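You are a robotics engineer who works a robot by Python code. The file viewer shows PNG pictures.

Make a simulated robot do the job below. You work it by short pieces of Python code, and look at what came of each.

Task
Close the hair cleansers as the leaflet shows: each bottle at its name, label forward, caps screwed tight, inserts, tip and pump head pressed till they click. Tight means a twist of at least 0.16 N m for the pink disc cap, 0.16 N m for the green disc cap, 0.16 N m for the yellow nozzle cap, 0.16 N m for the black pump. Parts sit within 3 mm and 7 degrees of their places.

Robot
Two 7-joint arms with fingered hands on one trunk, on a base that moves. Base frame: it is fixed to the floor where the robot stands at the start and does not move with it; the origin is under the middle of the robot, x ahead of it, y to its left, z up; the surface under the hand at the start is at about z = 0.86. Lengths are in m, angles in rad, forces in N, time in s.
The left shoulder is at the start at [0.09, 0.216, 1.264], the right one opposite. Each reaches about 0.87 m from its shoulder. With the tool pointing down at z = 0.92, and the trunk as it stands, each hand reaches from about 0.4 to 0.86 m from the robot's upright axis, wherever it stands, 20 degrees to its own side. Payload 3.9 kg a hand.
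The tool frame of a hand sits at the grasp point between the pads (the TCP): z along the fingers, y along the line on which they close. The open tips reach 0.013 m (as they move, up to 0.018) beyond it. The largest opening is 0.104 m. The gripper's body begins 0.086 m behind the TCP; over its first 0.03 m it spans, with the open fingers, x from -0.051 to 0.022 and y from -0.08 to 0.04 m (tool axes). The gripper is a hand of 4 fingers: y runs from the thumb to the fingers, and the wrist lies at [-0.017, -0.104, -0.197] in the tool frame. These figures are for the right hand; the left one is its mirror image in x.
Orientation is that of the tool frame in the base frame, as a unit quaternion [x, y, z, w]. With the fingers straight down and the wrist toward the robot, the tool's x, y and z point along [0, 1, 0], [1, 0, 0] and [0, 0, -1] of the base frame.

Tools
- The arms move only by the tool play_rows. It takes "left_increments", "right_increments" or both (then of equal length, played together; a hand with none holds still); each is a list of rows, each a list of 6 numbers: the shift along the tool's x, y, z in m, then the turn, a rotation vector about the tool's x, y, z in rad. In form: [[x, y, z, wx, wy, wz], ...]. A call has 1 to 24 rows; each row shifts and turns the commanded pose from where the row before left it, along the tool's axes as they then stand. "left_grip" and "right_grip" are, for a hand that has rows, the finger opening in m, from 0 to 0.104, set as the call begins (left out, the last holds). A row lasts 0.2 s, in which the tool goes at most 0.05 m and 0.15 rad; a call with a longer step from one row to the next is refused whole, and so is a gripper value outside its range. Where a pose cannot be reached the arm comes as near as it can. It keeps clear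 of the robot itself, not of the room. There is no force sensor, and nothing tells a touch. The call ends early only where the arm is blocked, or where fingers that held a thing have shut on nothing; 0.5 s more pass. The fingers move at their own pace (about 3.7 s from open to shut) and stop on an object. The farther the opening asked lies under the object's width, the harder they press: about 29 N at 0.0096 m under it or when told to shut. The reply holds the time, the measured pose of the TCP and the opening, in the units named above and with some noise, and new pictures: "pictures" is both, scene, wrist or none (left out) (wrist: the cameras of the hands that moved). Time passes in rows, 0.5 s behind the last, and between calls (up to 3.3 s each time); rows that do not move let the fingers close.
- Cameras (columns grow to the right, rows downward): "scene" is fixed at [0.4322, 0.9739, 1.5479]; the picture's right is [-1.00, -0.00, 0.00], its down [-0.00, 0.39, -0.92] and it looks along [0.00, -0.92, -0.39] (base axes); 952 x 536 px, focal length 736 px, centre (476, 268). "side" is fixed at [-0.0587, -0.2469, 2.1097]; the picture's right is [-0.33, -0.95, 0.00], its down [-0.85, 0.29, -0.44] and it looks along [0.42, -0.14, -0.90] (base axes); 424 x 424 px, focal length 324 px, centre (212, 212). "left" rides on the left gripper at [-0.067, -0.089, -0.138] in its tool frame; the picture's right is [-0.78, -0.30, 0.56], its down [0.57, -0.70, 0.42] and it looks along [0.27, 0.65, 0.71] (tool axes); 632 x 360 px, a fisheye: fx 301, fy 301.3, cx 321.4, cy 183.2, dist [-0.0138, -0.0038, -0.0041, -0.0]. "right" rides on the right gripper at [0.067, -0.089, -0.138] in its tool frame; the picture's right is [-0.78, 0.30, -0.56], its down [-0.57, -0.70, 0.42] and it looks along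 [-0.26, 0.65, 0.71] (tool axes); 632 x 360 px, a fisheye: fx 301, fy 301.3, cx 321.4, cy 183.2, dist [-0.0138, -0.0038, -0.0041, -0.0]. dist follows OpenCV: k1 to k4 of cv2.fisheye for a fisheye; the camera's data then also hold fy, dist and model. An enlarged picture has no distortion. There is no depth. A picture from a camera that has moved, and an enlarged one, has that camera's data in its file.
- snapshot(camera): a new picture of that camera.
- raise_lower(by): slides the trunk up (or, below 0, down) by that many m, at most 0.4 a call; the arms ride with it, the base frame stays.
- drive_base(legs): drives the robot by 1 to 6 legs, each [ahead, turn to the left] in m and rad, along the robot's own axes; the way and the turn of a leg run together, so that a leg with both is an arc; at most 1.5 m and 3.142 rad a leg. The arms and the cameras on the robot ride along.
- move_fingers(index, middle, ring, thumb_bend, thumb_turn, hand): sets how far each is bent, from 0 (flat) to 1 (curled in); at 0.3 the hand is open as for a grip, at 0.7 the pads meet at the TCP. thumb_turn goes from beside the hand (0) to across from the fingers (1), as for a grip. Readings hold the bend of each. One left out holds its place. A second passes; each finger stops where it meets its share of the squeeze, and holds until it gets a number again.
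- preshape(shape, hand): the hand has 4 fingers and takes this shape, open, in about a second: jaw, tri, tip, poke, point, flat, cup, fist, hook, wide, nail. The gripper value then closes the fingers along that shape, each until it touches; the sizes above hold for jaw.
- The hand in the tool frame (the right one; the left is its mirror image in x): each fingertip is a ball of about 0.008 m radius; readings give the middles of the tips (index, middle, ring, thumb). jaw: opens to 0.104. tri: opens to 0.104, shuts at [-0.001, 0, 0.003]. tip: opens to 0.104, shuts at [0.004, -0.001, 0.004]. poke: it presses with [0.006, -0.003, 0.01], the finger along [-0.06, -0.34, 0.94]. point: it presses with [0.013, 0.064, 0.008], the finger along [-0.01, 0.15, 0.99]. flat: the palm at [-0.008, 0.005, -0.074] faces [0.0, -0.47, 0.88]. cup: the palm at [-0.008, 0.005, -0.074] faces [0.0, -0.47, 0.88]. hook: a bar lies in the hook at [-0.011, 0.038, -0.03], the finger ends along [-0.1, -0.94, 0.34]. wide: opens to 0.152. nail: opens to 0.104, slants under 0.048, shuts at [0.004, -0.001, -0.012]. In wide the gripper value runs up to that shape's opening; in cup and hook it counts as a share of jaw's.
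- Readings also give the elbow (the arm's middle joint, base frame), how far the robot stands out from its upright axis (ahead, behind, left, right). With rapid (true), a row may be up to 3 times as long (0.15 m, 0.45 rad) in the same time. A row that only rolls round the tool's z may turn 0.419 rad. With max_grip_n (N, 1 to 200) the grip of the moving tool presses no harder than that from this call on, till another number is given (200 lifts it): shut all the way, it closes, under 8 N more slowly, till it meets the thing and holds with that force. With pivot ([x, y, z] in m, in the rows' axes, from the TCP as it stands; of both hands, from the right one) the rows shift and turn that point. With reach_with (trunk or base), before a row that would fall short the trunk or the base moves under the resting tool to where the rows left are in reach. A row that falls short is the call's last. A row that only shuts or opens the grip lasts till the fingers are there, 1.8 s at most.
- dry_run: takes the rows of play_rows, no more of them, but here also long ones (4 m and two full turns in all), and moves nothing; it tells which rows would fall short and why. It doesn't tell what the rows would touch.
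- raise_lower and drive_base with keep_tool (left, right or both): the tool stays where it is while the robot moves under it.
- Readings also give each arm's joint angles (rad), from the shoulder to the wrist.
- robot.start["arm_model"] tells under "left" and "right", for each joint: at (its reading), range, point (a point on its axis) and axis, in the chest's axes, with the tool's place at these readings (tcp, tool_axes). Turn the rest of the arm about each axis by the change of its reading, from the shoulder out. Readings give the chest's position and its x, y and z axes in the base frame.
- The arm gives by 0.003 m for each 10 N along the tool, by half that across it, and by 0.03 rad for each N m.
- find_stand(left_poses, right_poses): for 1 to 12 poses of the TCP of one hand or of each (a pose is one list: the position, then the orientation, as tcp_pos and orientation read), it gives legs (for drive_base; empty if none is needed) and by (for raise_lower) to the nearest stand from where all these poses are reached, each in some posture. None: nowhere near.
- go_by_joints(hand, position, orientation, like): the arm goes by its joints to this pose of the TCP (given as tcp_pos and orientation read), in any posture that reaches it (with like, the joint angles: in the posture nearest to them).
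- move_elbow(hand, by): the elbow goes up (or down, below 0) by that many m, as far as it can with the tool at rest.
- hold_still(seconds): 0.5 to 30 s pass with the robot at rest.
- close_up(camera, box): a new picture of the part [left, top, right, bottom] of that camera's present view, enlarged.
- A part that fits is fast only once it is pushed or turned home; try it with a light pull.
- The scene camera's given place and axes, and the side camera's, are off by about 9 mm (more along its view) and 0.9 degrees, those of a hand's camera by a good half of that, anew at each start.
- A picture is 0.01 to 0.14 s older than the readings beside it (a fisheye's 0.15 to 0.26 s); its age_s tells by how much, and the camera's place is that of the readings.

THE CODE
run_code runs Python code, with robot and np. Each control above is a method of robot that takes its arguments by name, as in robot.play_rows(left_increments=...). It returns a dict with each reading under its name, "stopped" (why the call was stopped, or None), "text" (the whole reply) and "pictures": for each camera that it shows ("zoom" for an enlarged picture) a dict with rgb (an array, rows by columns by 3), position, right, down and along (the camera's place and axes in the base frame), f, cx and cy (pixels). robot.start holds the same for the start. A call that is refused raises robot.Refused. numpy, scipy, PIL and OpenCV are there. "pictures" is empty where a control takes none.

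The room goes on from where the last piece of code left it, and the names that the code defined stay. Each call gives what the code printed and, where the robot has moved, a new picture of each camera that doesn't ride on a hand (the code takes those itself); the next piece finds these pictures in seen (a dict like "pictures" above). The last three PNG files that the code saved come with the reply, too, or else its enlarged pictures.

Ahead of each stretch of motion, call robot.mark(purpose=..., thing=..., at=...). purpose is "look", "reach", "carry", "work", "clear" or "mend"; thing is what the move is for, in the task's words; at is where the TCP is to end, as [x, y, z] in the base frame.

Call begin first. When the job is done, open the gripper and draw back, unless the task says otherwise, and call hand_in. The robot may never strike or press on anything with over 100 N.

Request:
begin()

```text
The code runs in /workdir/runs/start0.
time_s: 0.0
left_tcp_pos: [0.5972, -0.1032, 1.1658]
left_orientation: [0.707, 0.707, 0.0, 0.0]
left_grip_width: 0.1037
left_shape: jaw
left_bend: [0.3, 0.3, 0.3, 0.3, 0.98]
left_fingertips: [[-0.0122, 0.0589, 0.0028], [0.011, 0.0598, 0.0039], [0.035, 0.0604, 0.0], [0.0003, -0.0596, 0.0015]]
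left_joint angles: [1.747, 0.524, -1.199, 1.283, -1.963, 1.459, -2.014]
left_elbow: [0.3719, 0.2332, 1.331]
right_tcp_pos: [0.3939, -0.4614, 1.1443]
right_orientation: [0.707, 0.707, 0.0, 0.0]
right_grip_width: 0.1035
right_shape: jaw
right_bend: [0.3, 0.3, 0.3, 0.3, 0.98]
right_fingertips: [[0.012, 0.0588, 0.0036], [-0.0106, 0.0601, 0.0042], [-0.0349, 0.0592, 0.0005], [-0.0003, -0.0601, 0.0012]]
right_joint angles: [-0.202, 0.946, 0.815, 2.349, 1.236, -1.752, 0.237]
right_elbow: [0.0426, -0.469, 1.0898]
trunk travel left (down, up): [-0.694, 0.246]
robot x, y, heading: [0.0001, -0.0019, -0.004]
stands out: [0.675, 0.235, 0.303, 0.541]
chest position: [0.0, -0.0007, 1.2417]
chest axes: [[1.0, 0.0, -0.0002], [0.0, 1.0, 0.0002], [0.0002, -0.0002, 1.0]]
at 0 s; pictures: scene, side
```

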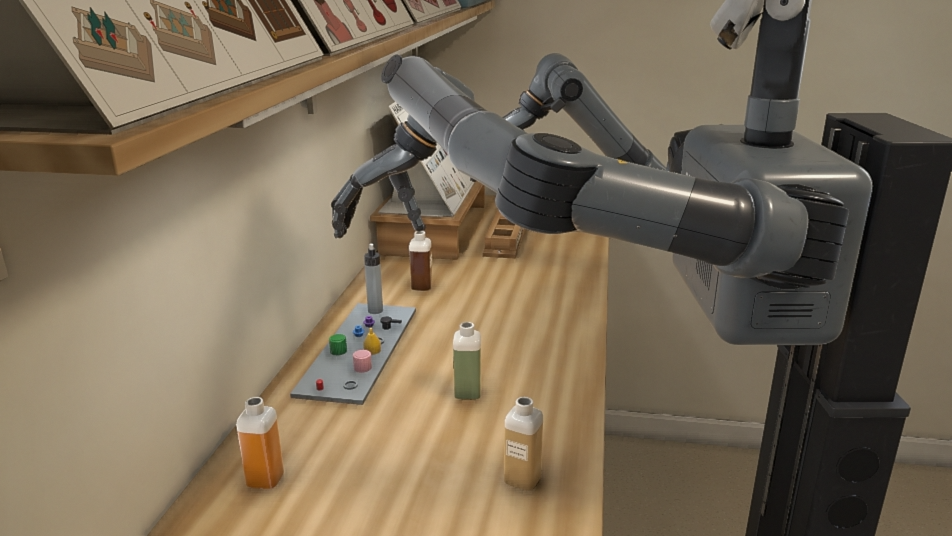

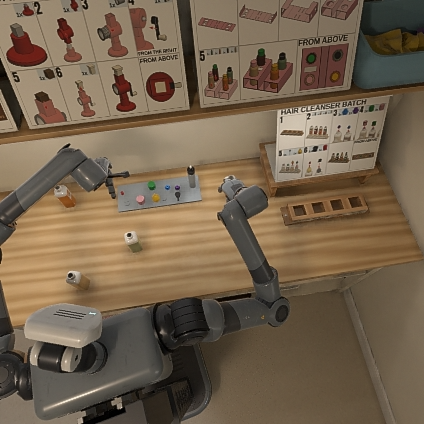

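```python
from PIL import Image
def save(p,name,scale=1):
    im=Image.fromarray(p['rgb'])
    if scale!=1: im=im.resize((int(im.width*scale),int(im.height*scale)),Image.LANCZOS)
    im.save(name)
r=robot.close_up(camera='side',box=[268,92,392,188])
print(r['text']); z=r['pictures']['zoom']; print({k:(v if k!='rgb' else v.shape) for k,v in z.items()})
save(z,'leaf.png')
print(robot.start.keys()); print(robot.start['arm_model'])
```

```text
3.42 times; it has an f, cx and cy of its own
{'position': array([-0.0587, -0.2469,  2.1097]), 'right': array([-0.3267, -0.9451,  0.    ]), 'down': array([-0.8485,  0.2933, -0.4404]), 'along': array([ 0.4162, -0.1439, -0.8978]), 'f': 1109.2, 'cx': -191.5, 'cy': 458.2, 'age_s': 0.111, 'rgb': (424, 424, 3)}
dict_keys(['stopped', 'text', 'time_s', 'left_tcp_pos', 'left_orientation', 'left_grip_width', 'left_shape', 'left_bend', 'left_fingertips', 'left_joint angles', 'left_elbow', 'right_tcp_pos', 'right_orientation', 'right_grip_width', 'right_shape', 'right_bend', 'right_fingertips', 'right_joint angles', 'right_elbow', 'trunk travel left (down, up)', 'robot x, y, heading', 'stands out', 'chest position', 'chest axes', 'pictures', 'arm_model'])
{'left': {'at': [1.74638, 0.5236, -1.19939, 1.28194, -1.96297, 1.4591, -2.01446], 'range': [[-1.15192, 2.96706], [-0.40143, 2.56563], [-2.56563, 2.56563], [0.03491, 2.51327], [-2.86234, 2.86234], [-2.00713, 2.00713], [-3.00197, 3.00197]], 'point': [[0.0698, 0.1538, 0.0001], [0.09, 0.2161, 0.0231], [0.1733, 0.2302, 0.0429], [0.3718, 0.2336, 0.0923], [0.4425, 0.1486, 0.1163], [0.4926, -0.0858, 0.1218], [0.5258, -0.0858, 0.0779]], 'axis': [[0.0, -0.9554, -0.2954], [-0.1748, -0.2908, 0.9407], [-0.9601, -0.1616, -0.2283], [0.2421, -0.0713, -0.9676], [-0.4077, 0.8975, -0.1682], [0.721, 0.4295, 0.5437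], [-0.6022, 0.0002, 0.7984]], 'slides': [False, False, False, False, False, False, False], 'tcp': [0.5972, -0.1027, -0.0747], 'tool_axes': [[-0.0001, 1.0, -0.0003], [1.0, 0.0001, 0.0004], [0.0004, -0.0003, -1.0]]}, 'right': {'at': [-0.20263, 0.94597, 0.81489, 2.34852, 1.23499, -1.75266, 0.23754], 'range': [[-1.15192, 2.96706], [-0.40143, 2.56563], [-2.56563, 2.56563], [0.03491, 2.51327], [-2.86234, 2.86234], [-2.00713, 2.00713], [-3.00197, 3.00197]], 'point': [[0.0698, -0.1533, 0.0001], [0.0657, -0.2227, 0.0005], [0.0517, -0.2927, -0.0489], [0.0418, -0.4699, -0.1507], [0.1257, -0.4715, -0.0748], [0.2889, -0.4777, 0.1007], [0.322, -0.4777, 0.0568]], 'axis': [[0.0, -0.9553, 0.2957], [-0.9796, 0.0595, 0.1922], [-0.1607, -0.8064, -0.5692], [-0.6297, -0.3603, 0.6882], [0.6543, 0.2316, 0.7199], [0.1879, -0.9719, 0.1418], [0.602, -0.0001, -0.7985]], 'slides': [False, False, False, False, False, False, False], 'tcp': [0.3934, -0.4609, -0.0958], 'tool_axes': [[-0.0001, 1.0, -0.0002], [1.0, 0.0001, 0.0002], [0.0002, -0.0002, -1.0]]}}
at 0 s; pictures: leaf.png
```

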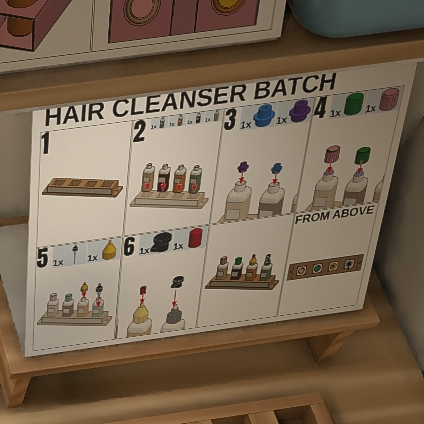

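```python
def zoom(cam,box,name=None,scale=2):
    r=robot.close_up(camera=cam,box=box); z=r['pictures']['zoom']
    if name: save(z,name,scale)
    return z
zoom('side',[274,110,336,150],'a.png',2.4);zoom('side',[326,105,388,145],'b.png',2.4);zoom('side',[270,140,332,190],'c.png',2.4)
```

```text
at 0 s; pictures: a.png, b.png, c.png
```

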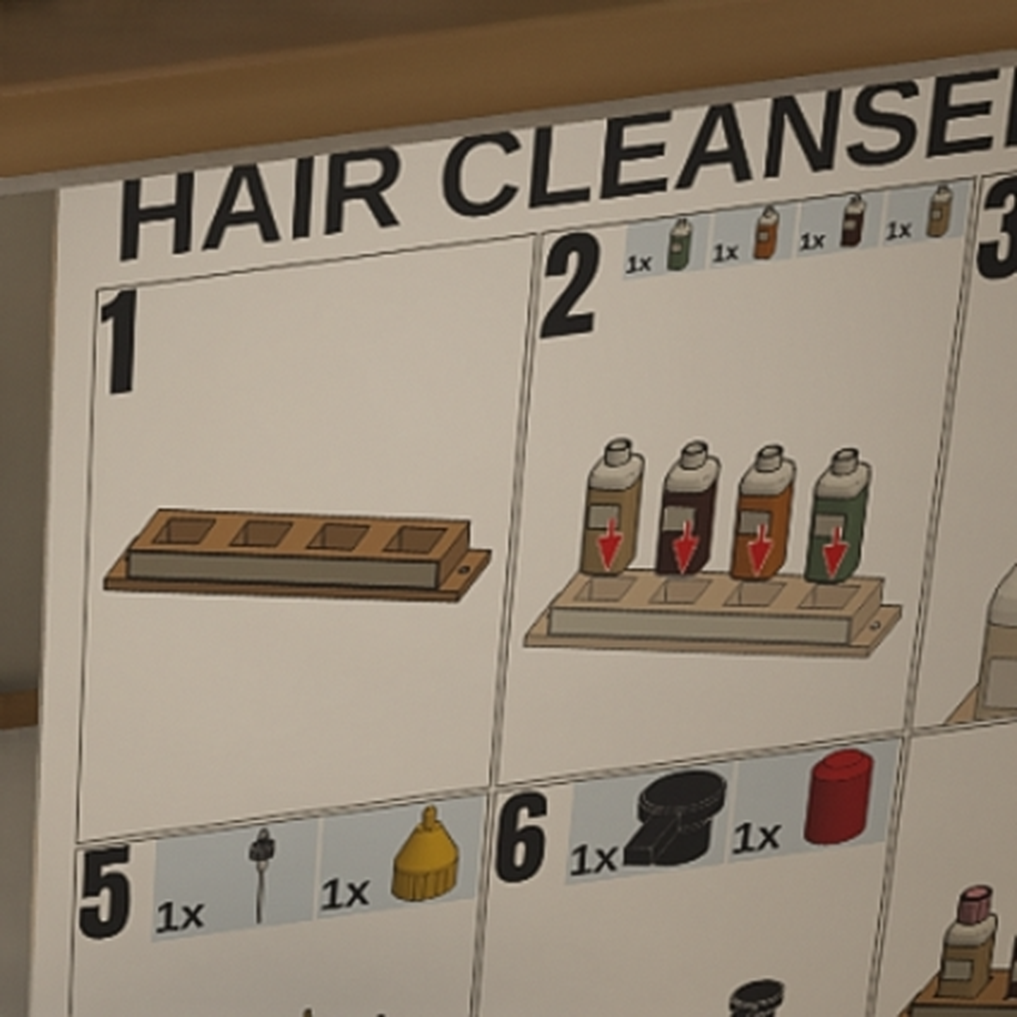

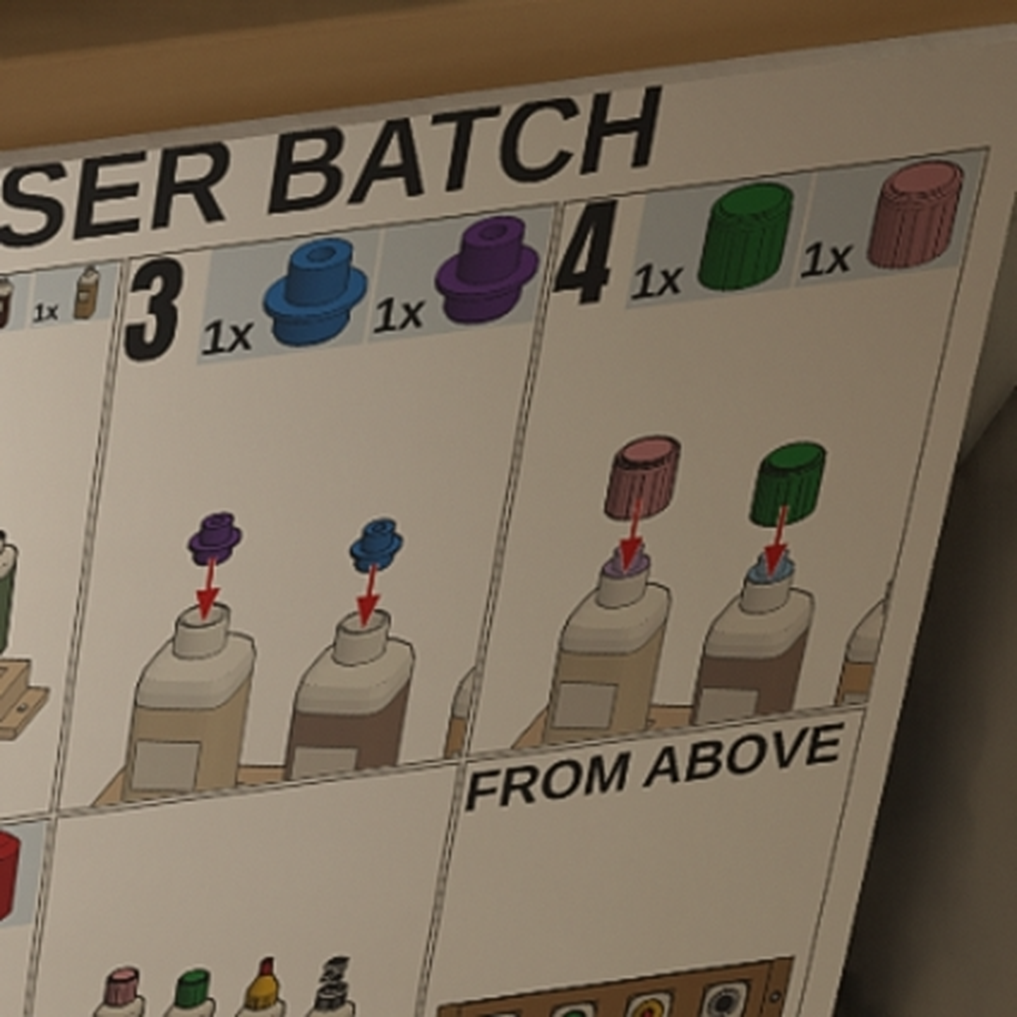

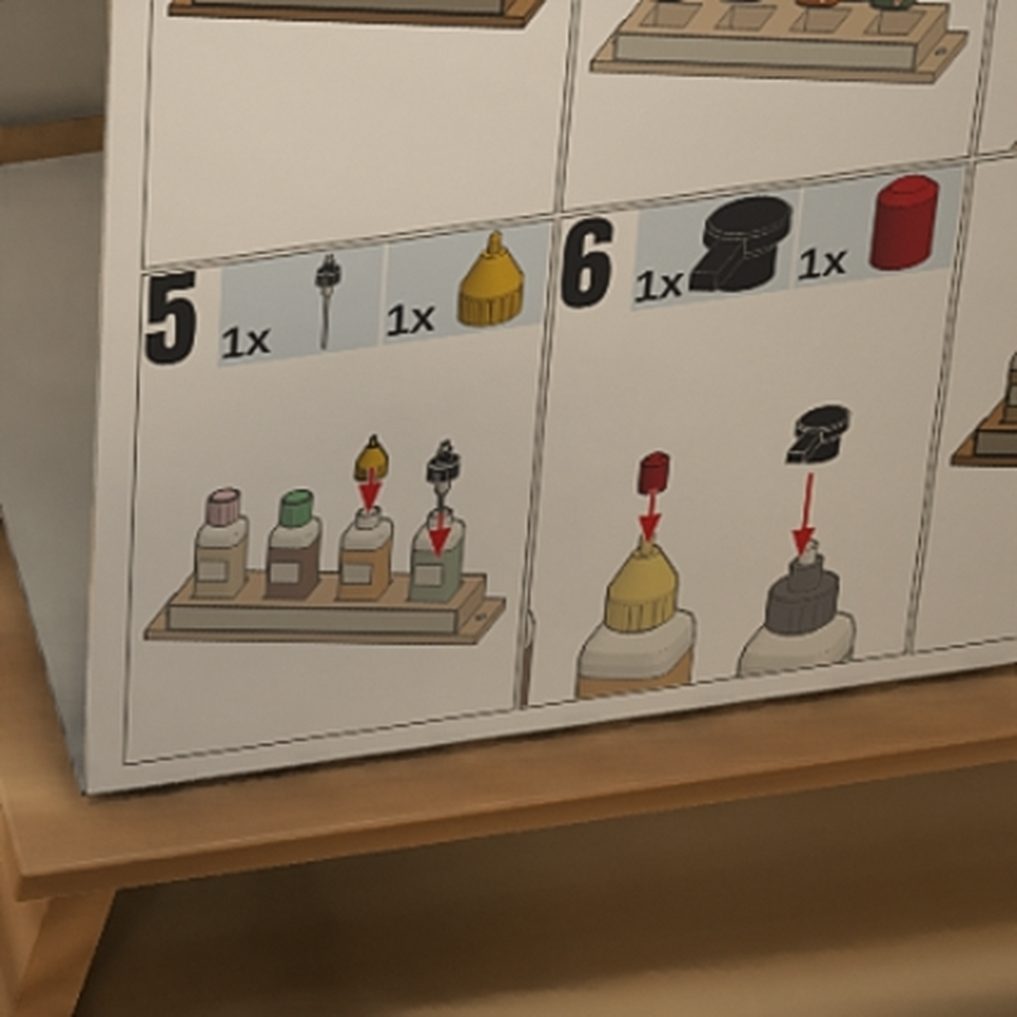

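```python
zoom('side',[324,135,380,180],'a.png',2.4);zoom('side',[276,180,376,240],'b.png',2.4);zoom('side',[112,160,208,220],'c.png',2.4)
```

```text
at 0 s; pictures: a.png, b.png, c.png
```

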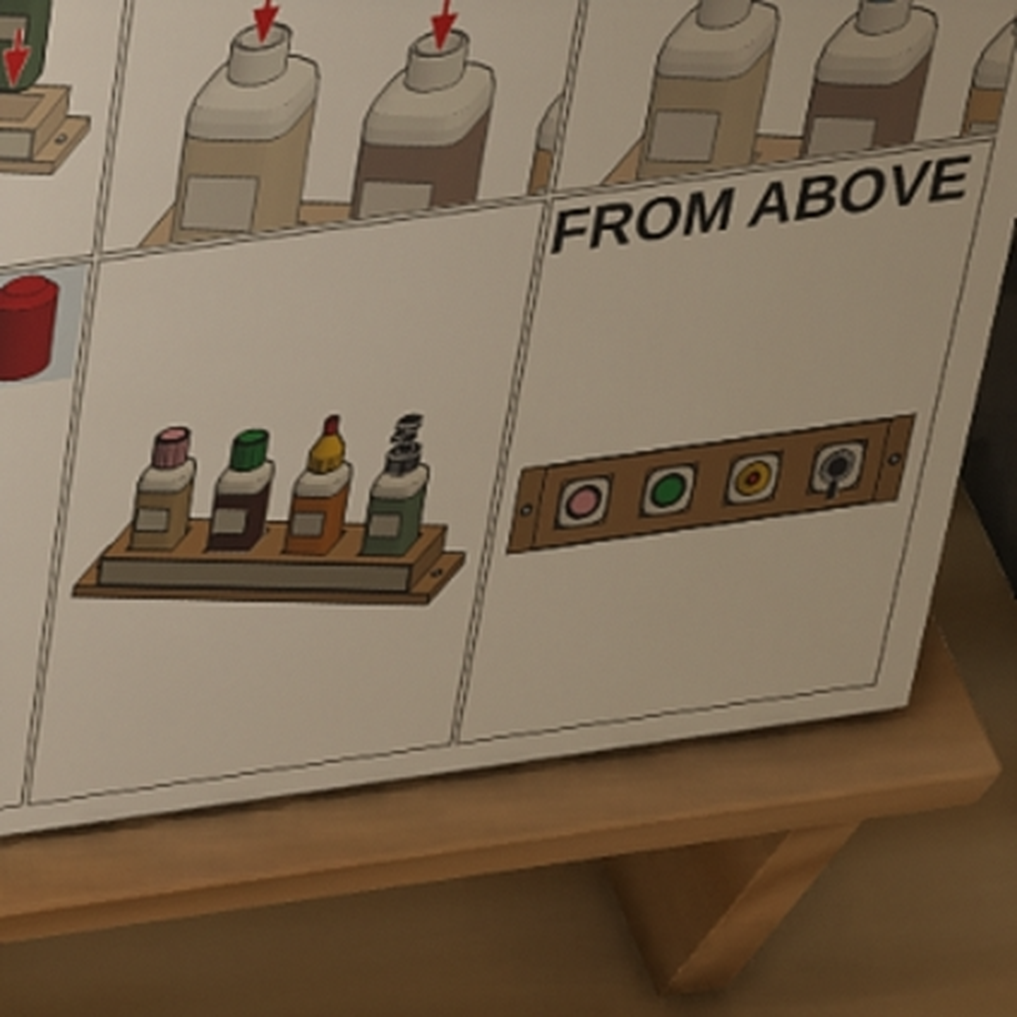

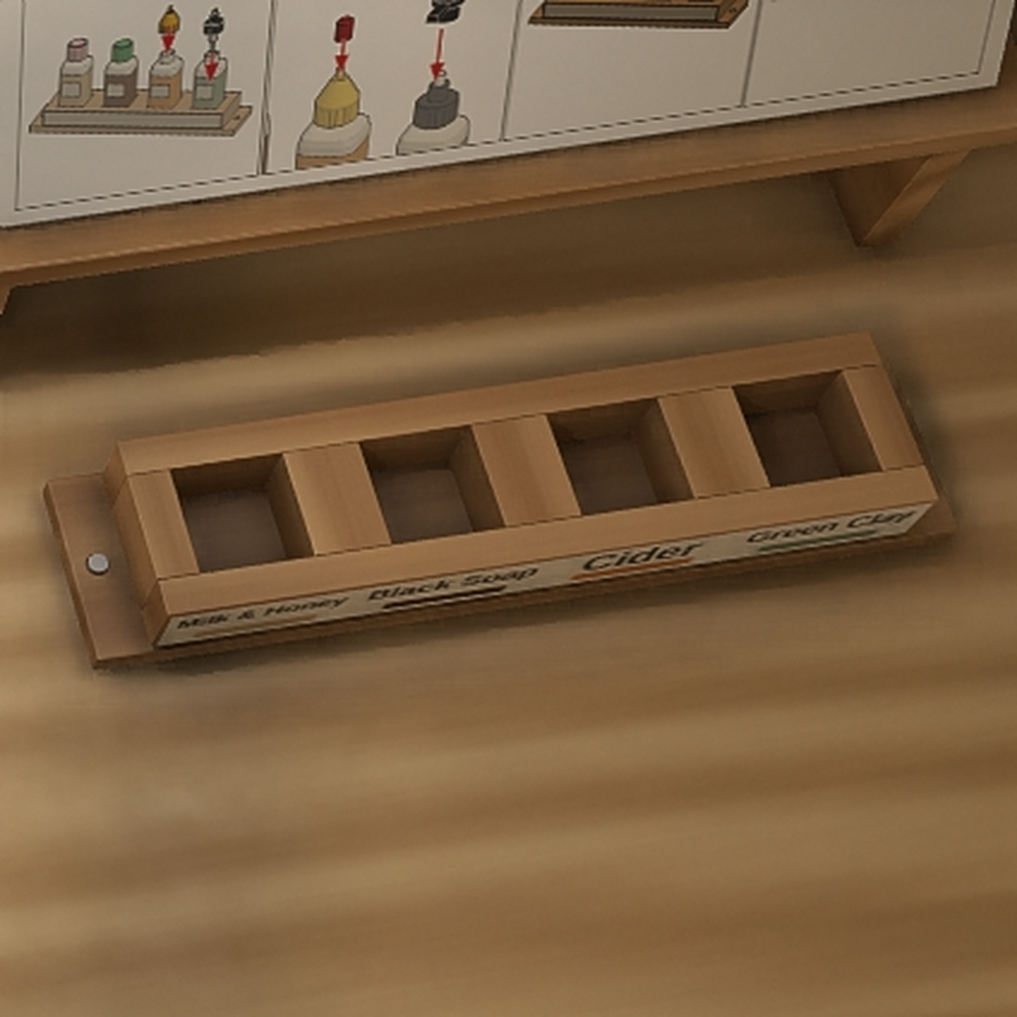

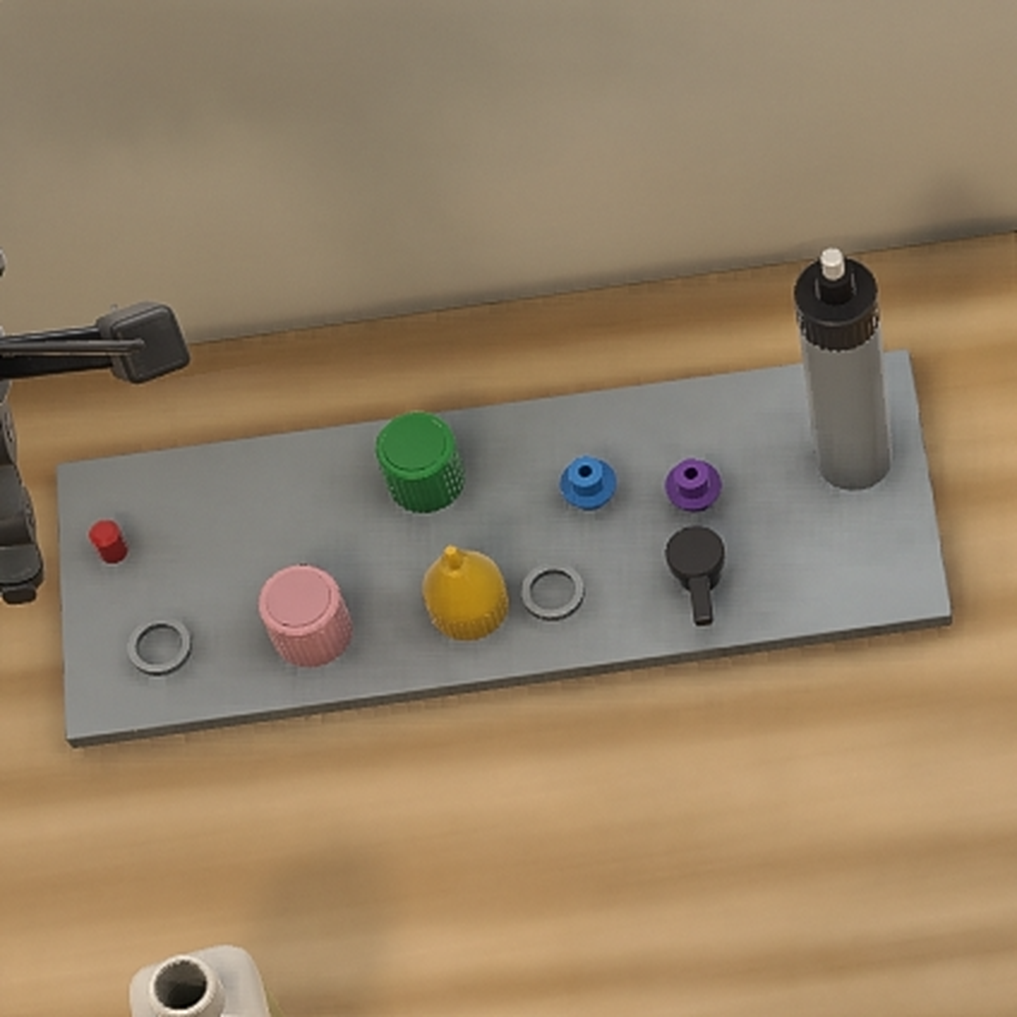

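```python
Z={}
Z['sc_tray']=zoom('scene',[280,295,440,410],'a.png',1.5);Z['sc_pump']=zoom('scene',[330,225,490,320],'b.png',1.5);Z['sc_rack']=zoom('scene',[420,190,580,280],'c.png',1.5)
for k,z in Z.items(): print(k,z['f'],z['cx'],z['cy'],z['rgb'].shape)
```

```text
sc_tray 3431.9 1016.7 -125.8 (536, 952, 3)
sc_pump 4154.4 848.4 242.6 (536, 952, 3)
sc_rack 4381.1 333.2 464.4 (536, 952, 3)
at 0 s; pictures: a.png, b.png, c.png
```

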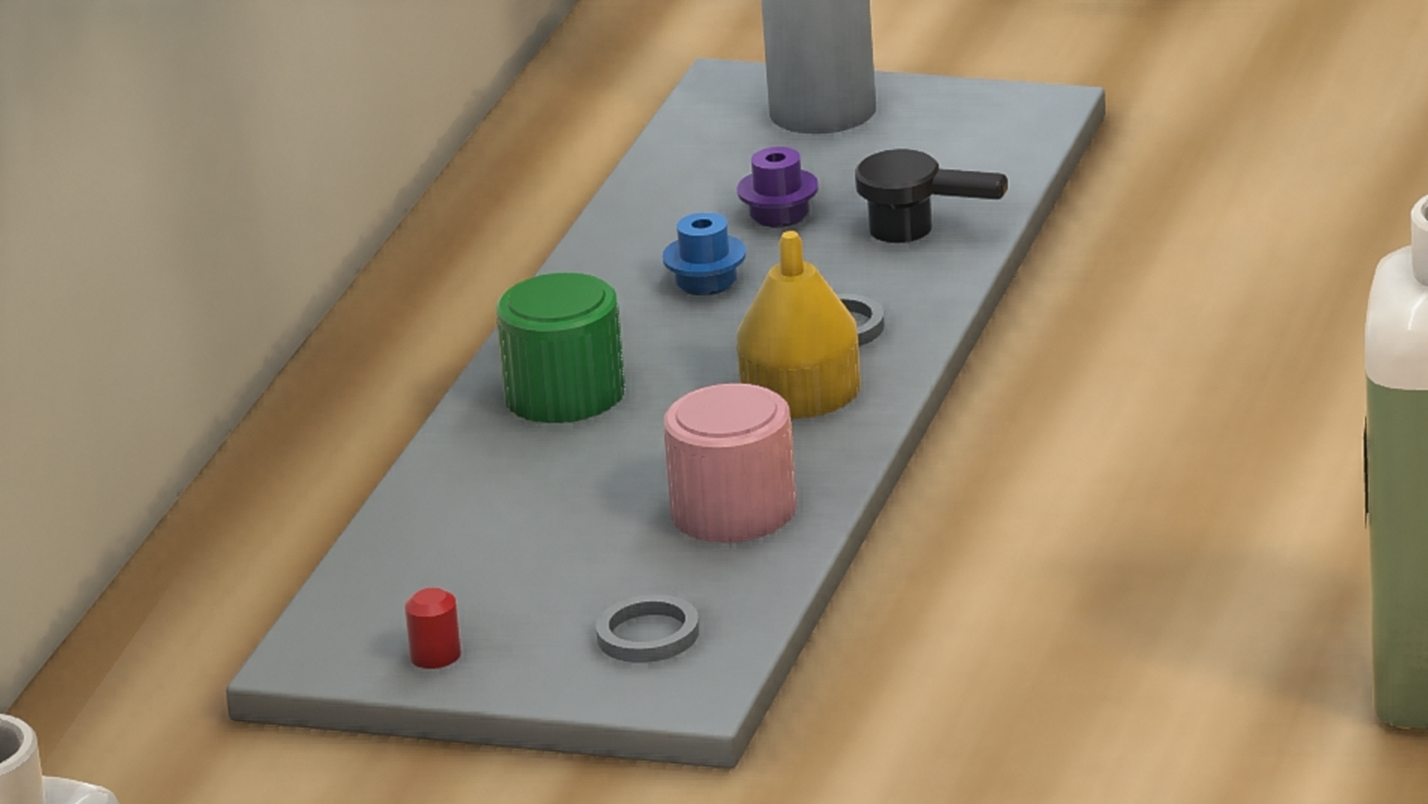

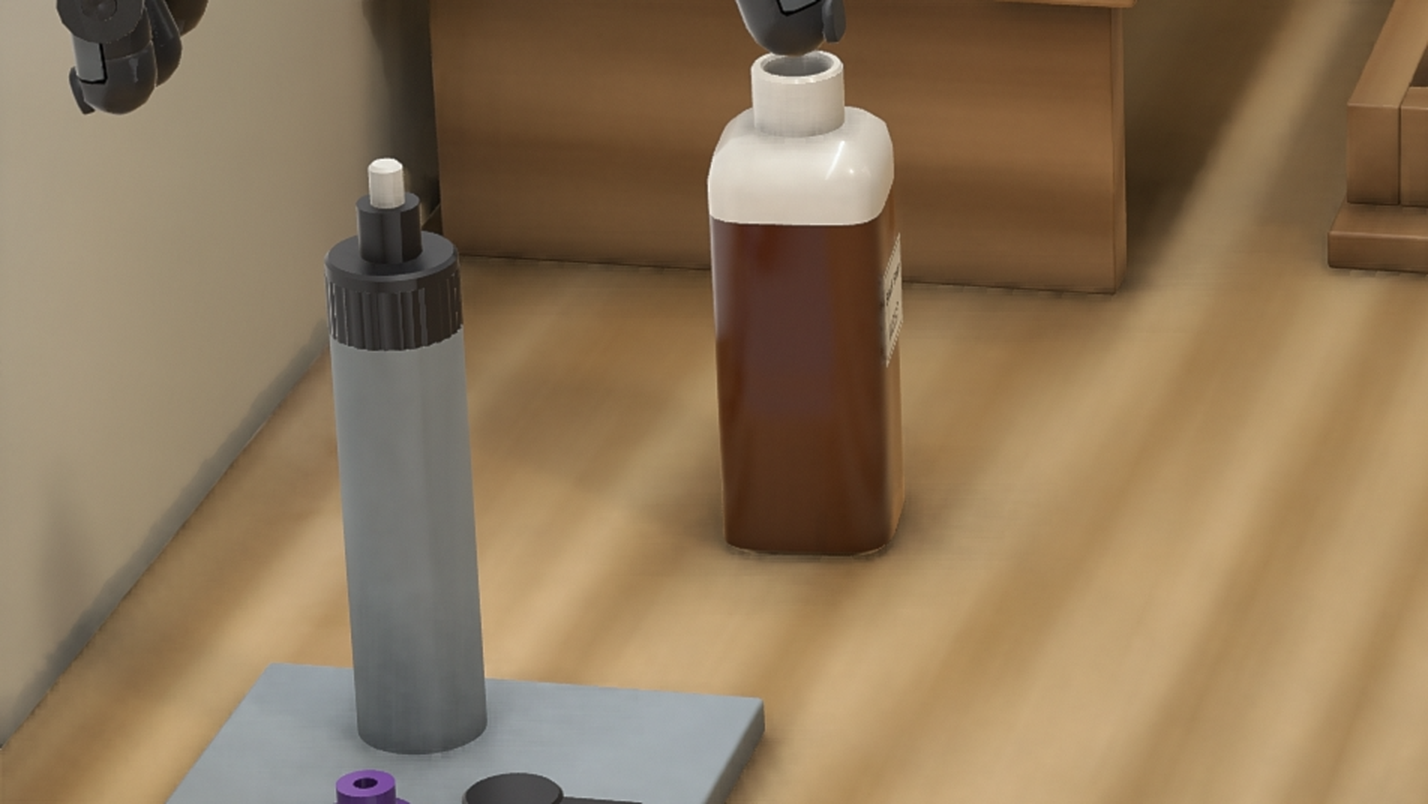

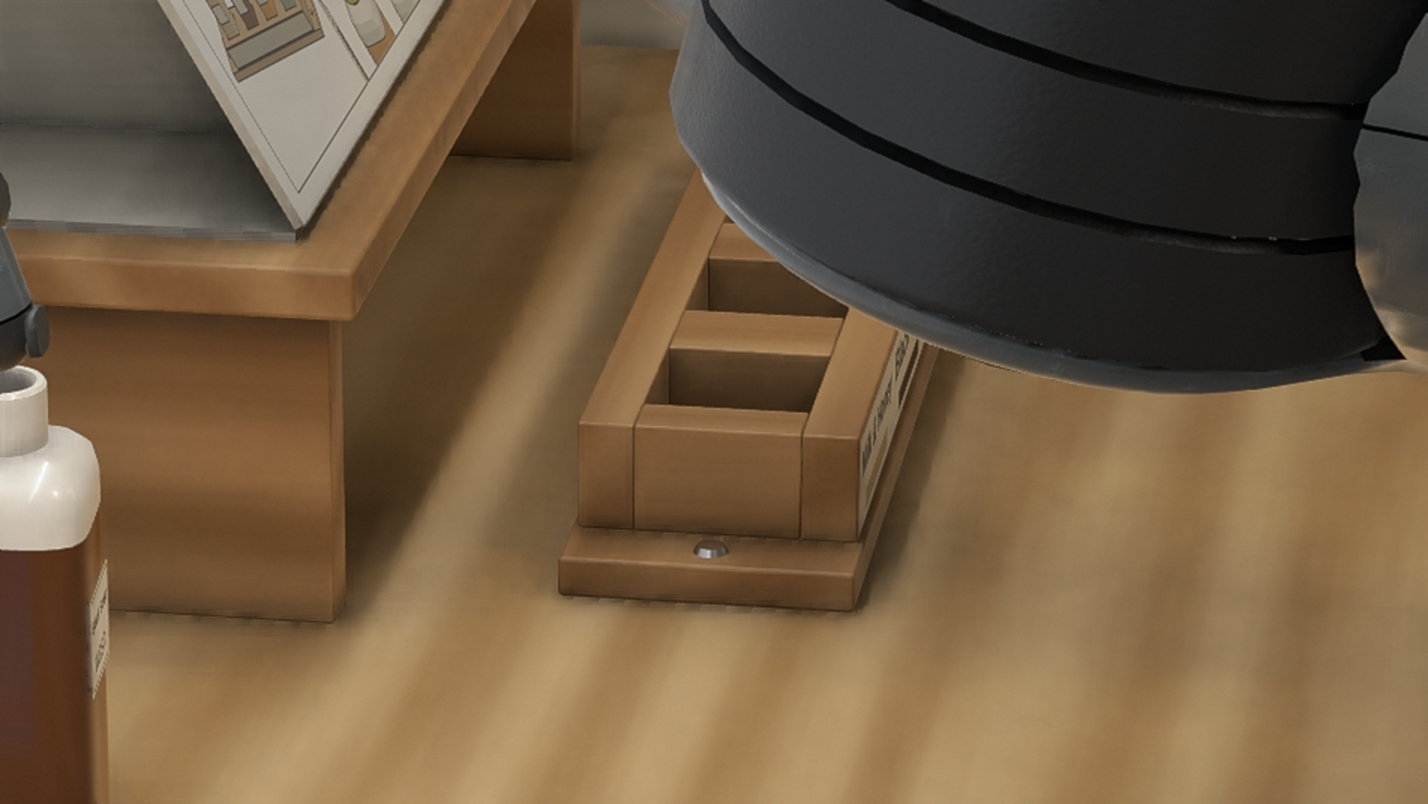

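```python
Z['sc_or']=zoom('scene',[180,390,340,495],'a.png',1.3);Z['sc_tan']=zoom('scene',[440,390,600,495],'b.png',1.3);Z['sc_gr']=zoom('scene',[390,315,550,405],'c.png',1.3)
```

```text
at 0 s; pictures: a.png, b.png, c.png
```

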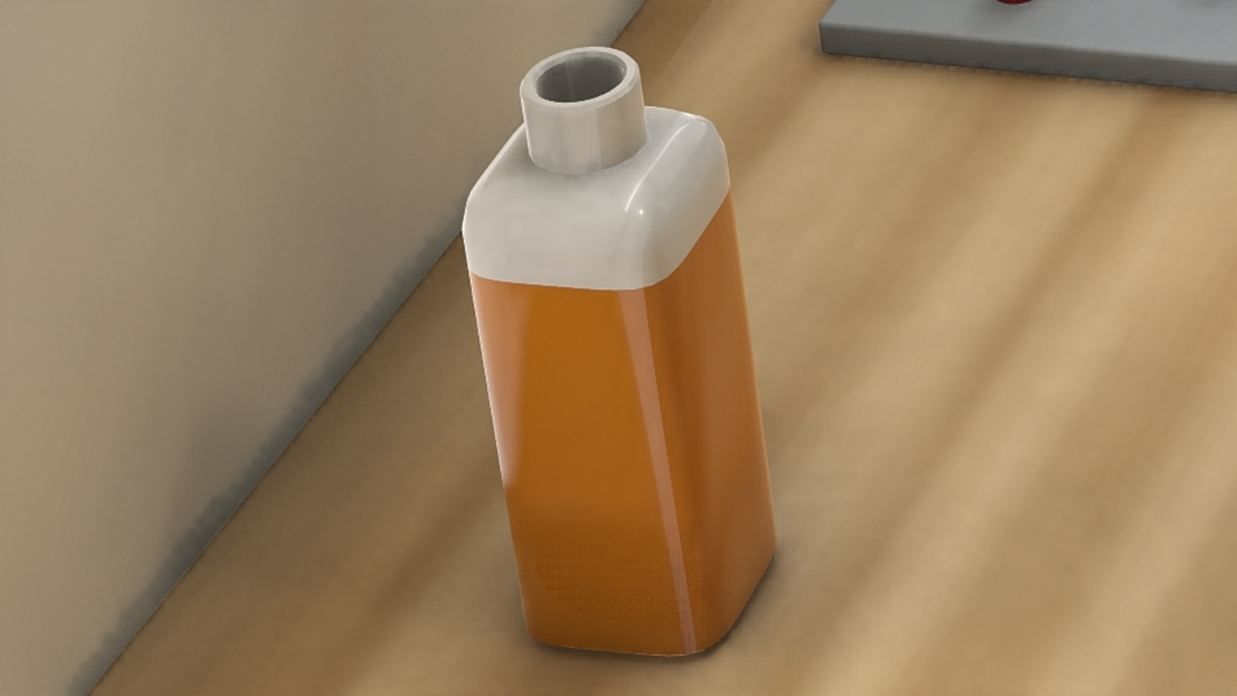

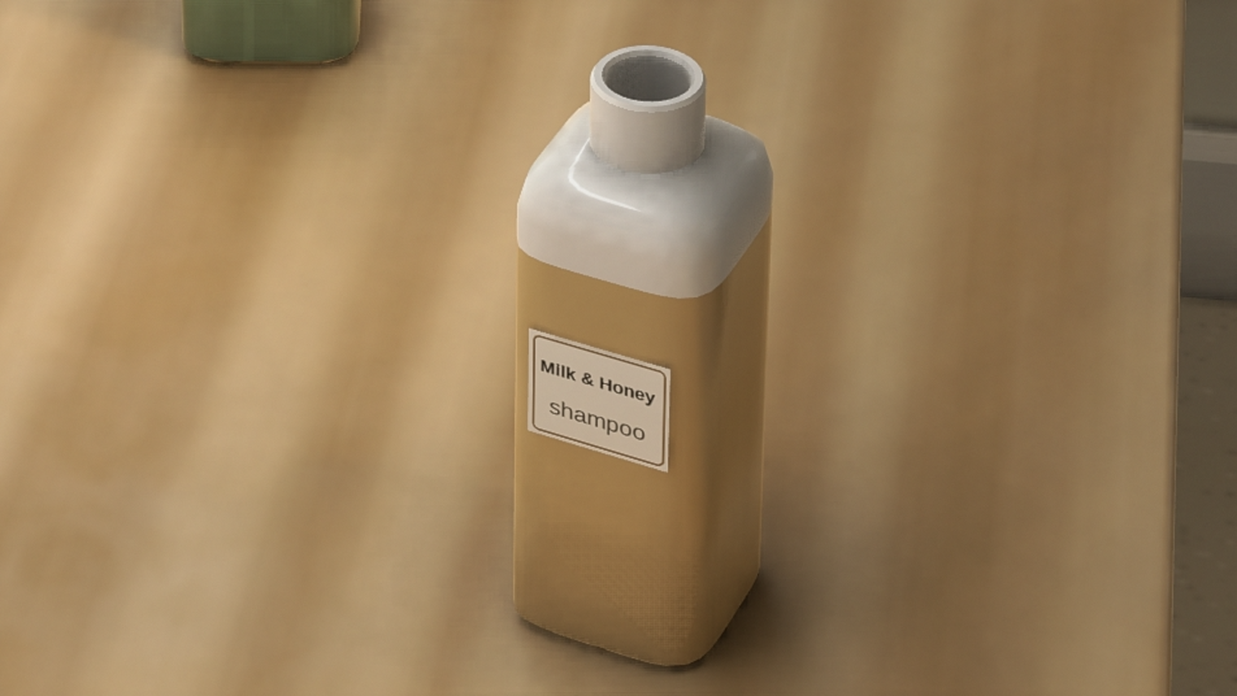

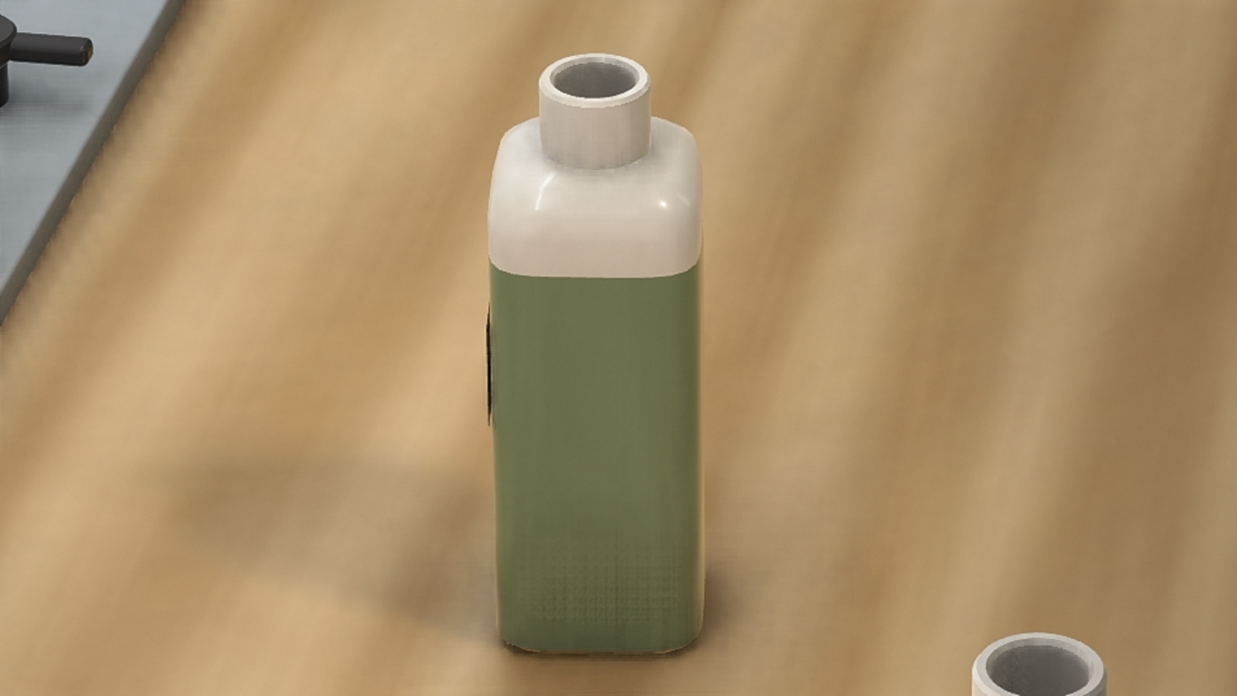

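```python
Z['si_or']=zoom('side',[30,162,100,232],'a.png',2);Z['si_tan']=zoom('side',[42,245,112,315],'b.png',2);Z['si_gr']=zoom('side',[97,206,167,276],'c.png',2)
```

```text
at 0 s; pictures: a.png, b.png, c.png
```

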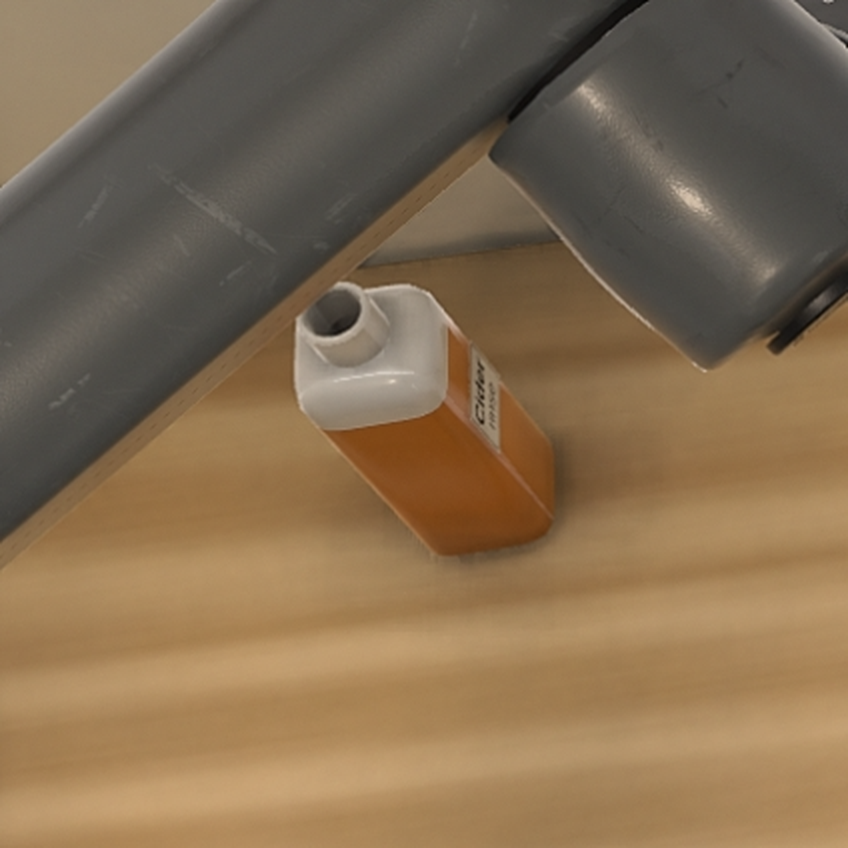

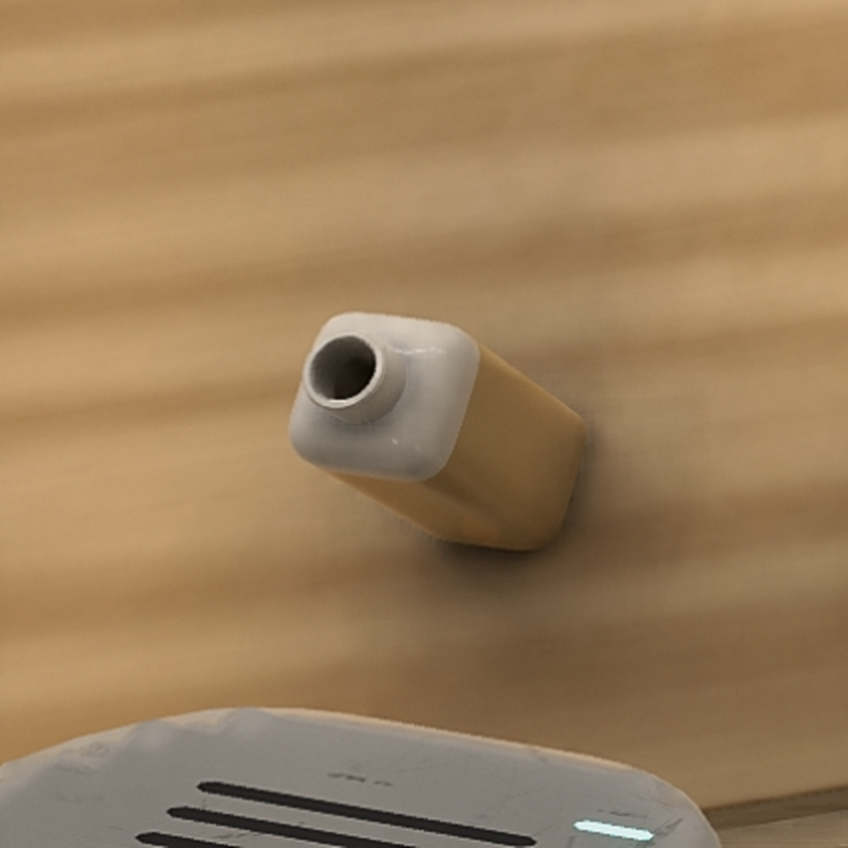

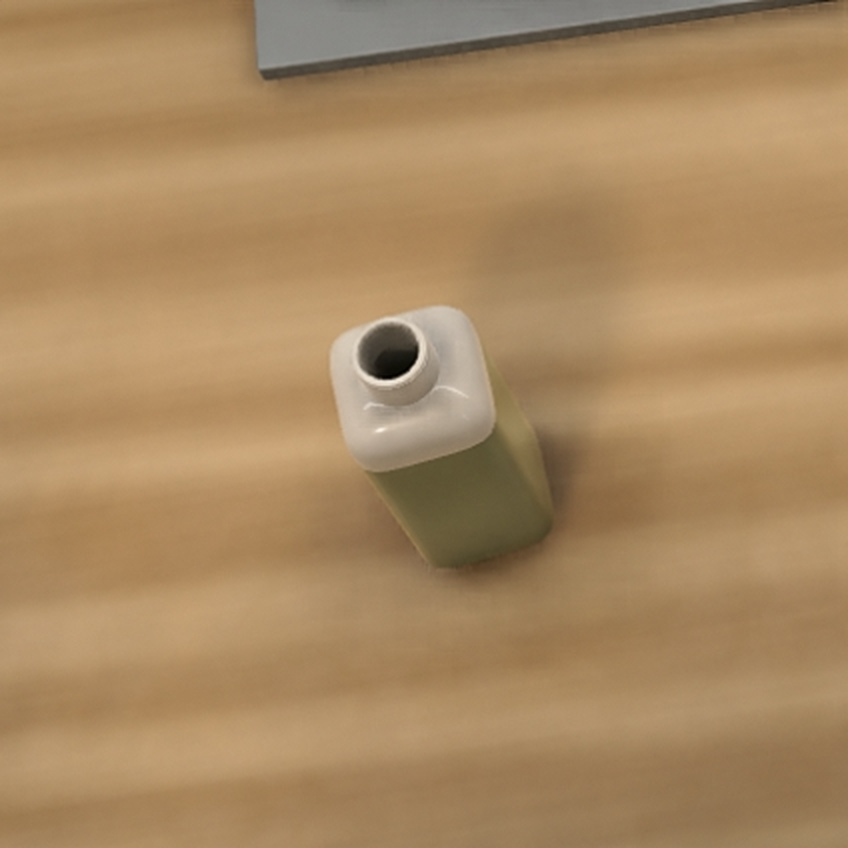

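```python
Z['si_br']=zoom('side',[195,150,265,220],'a.png',2)
for h in ['left','right']:
    r=robot.snapshot(camera=h); Z[h+'0']=r['pictures'][h]; save(Z[h+'0'],h+'.png',2)
    print({k:(v if k!='rgb' else v.shape) for k,v in Z[h+'0'].items()})
```

```text
{'position': array([ 0.5088, -0.1707,  1.3036]), 'right': array([-0.2959, -0.7762, -0.5567]), 'down': array([-0.7017,  0.5721, -0.4245]), 'along': array([ 0.6481,  0.2649, -0.714 ]), 'f': 301.0, 'cx': 321.4, 'cy': 183.2, 'fy': 301.3, 'dist': array([-0.0138, -0.0038, -0.0041, -0.    ]), 'model': 'fisheye', 'age_s': 0.207, 'rgb': (360, 632, 3)}
{'position': array([ 0.304 , -0.3925,  1.2811]), 'right': array([ 0.2974, -0.7761,  0.5562]), 'down': array([-0.7016, -0.5727, -0.424 ]), 'along': array([ 0.6476, -0.2641, -0.7148]), 'f': 301.0, 'cx': 321.4, 'cy': 183.2, 'fy': 301.3, 'dist': array([-0.0138, -0.0038, -0.0041, -0.    ]), 'model': 'fisheye', 'age_s': 0.225, 'rgb': (360, 632, 3)}
at 0 s; pictures: a.png, left.png, right.png
```

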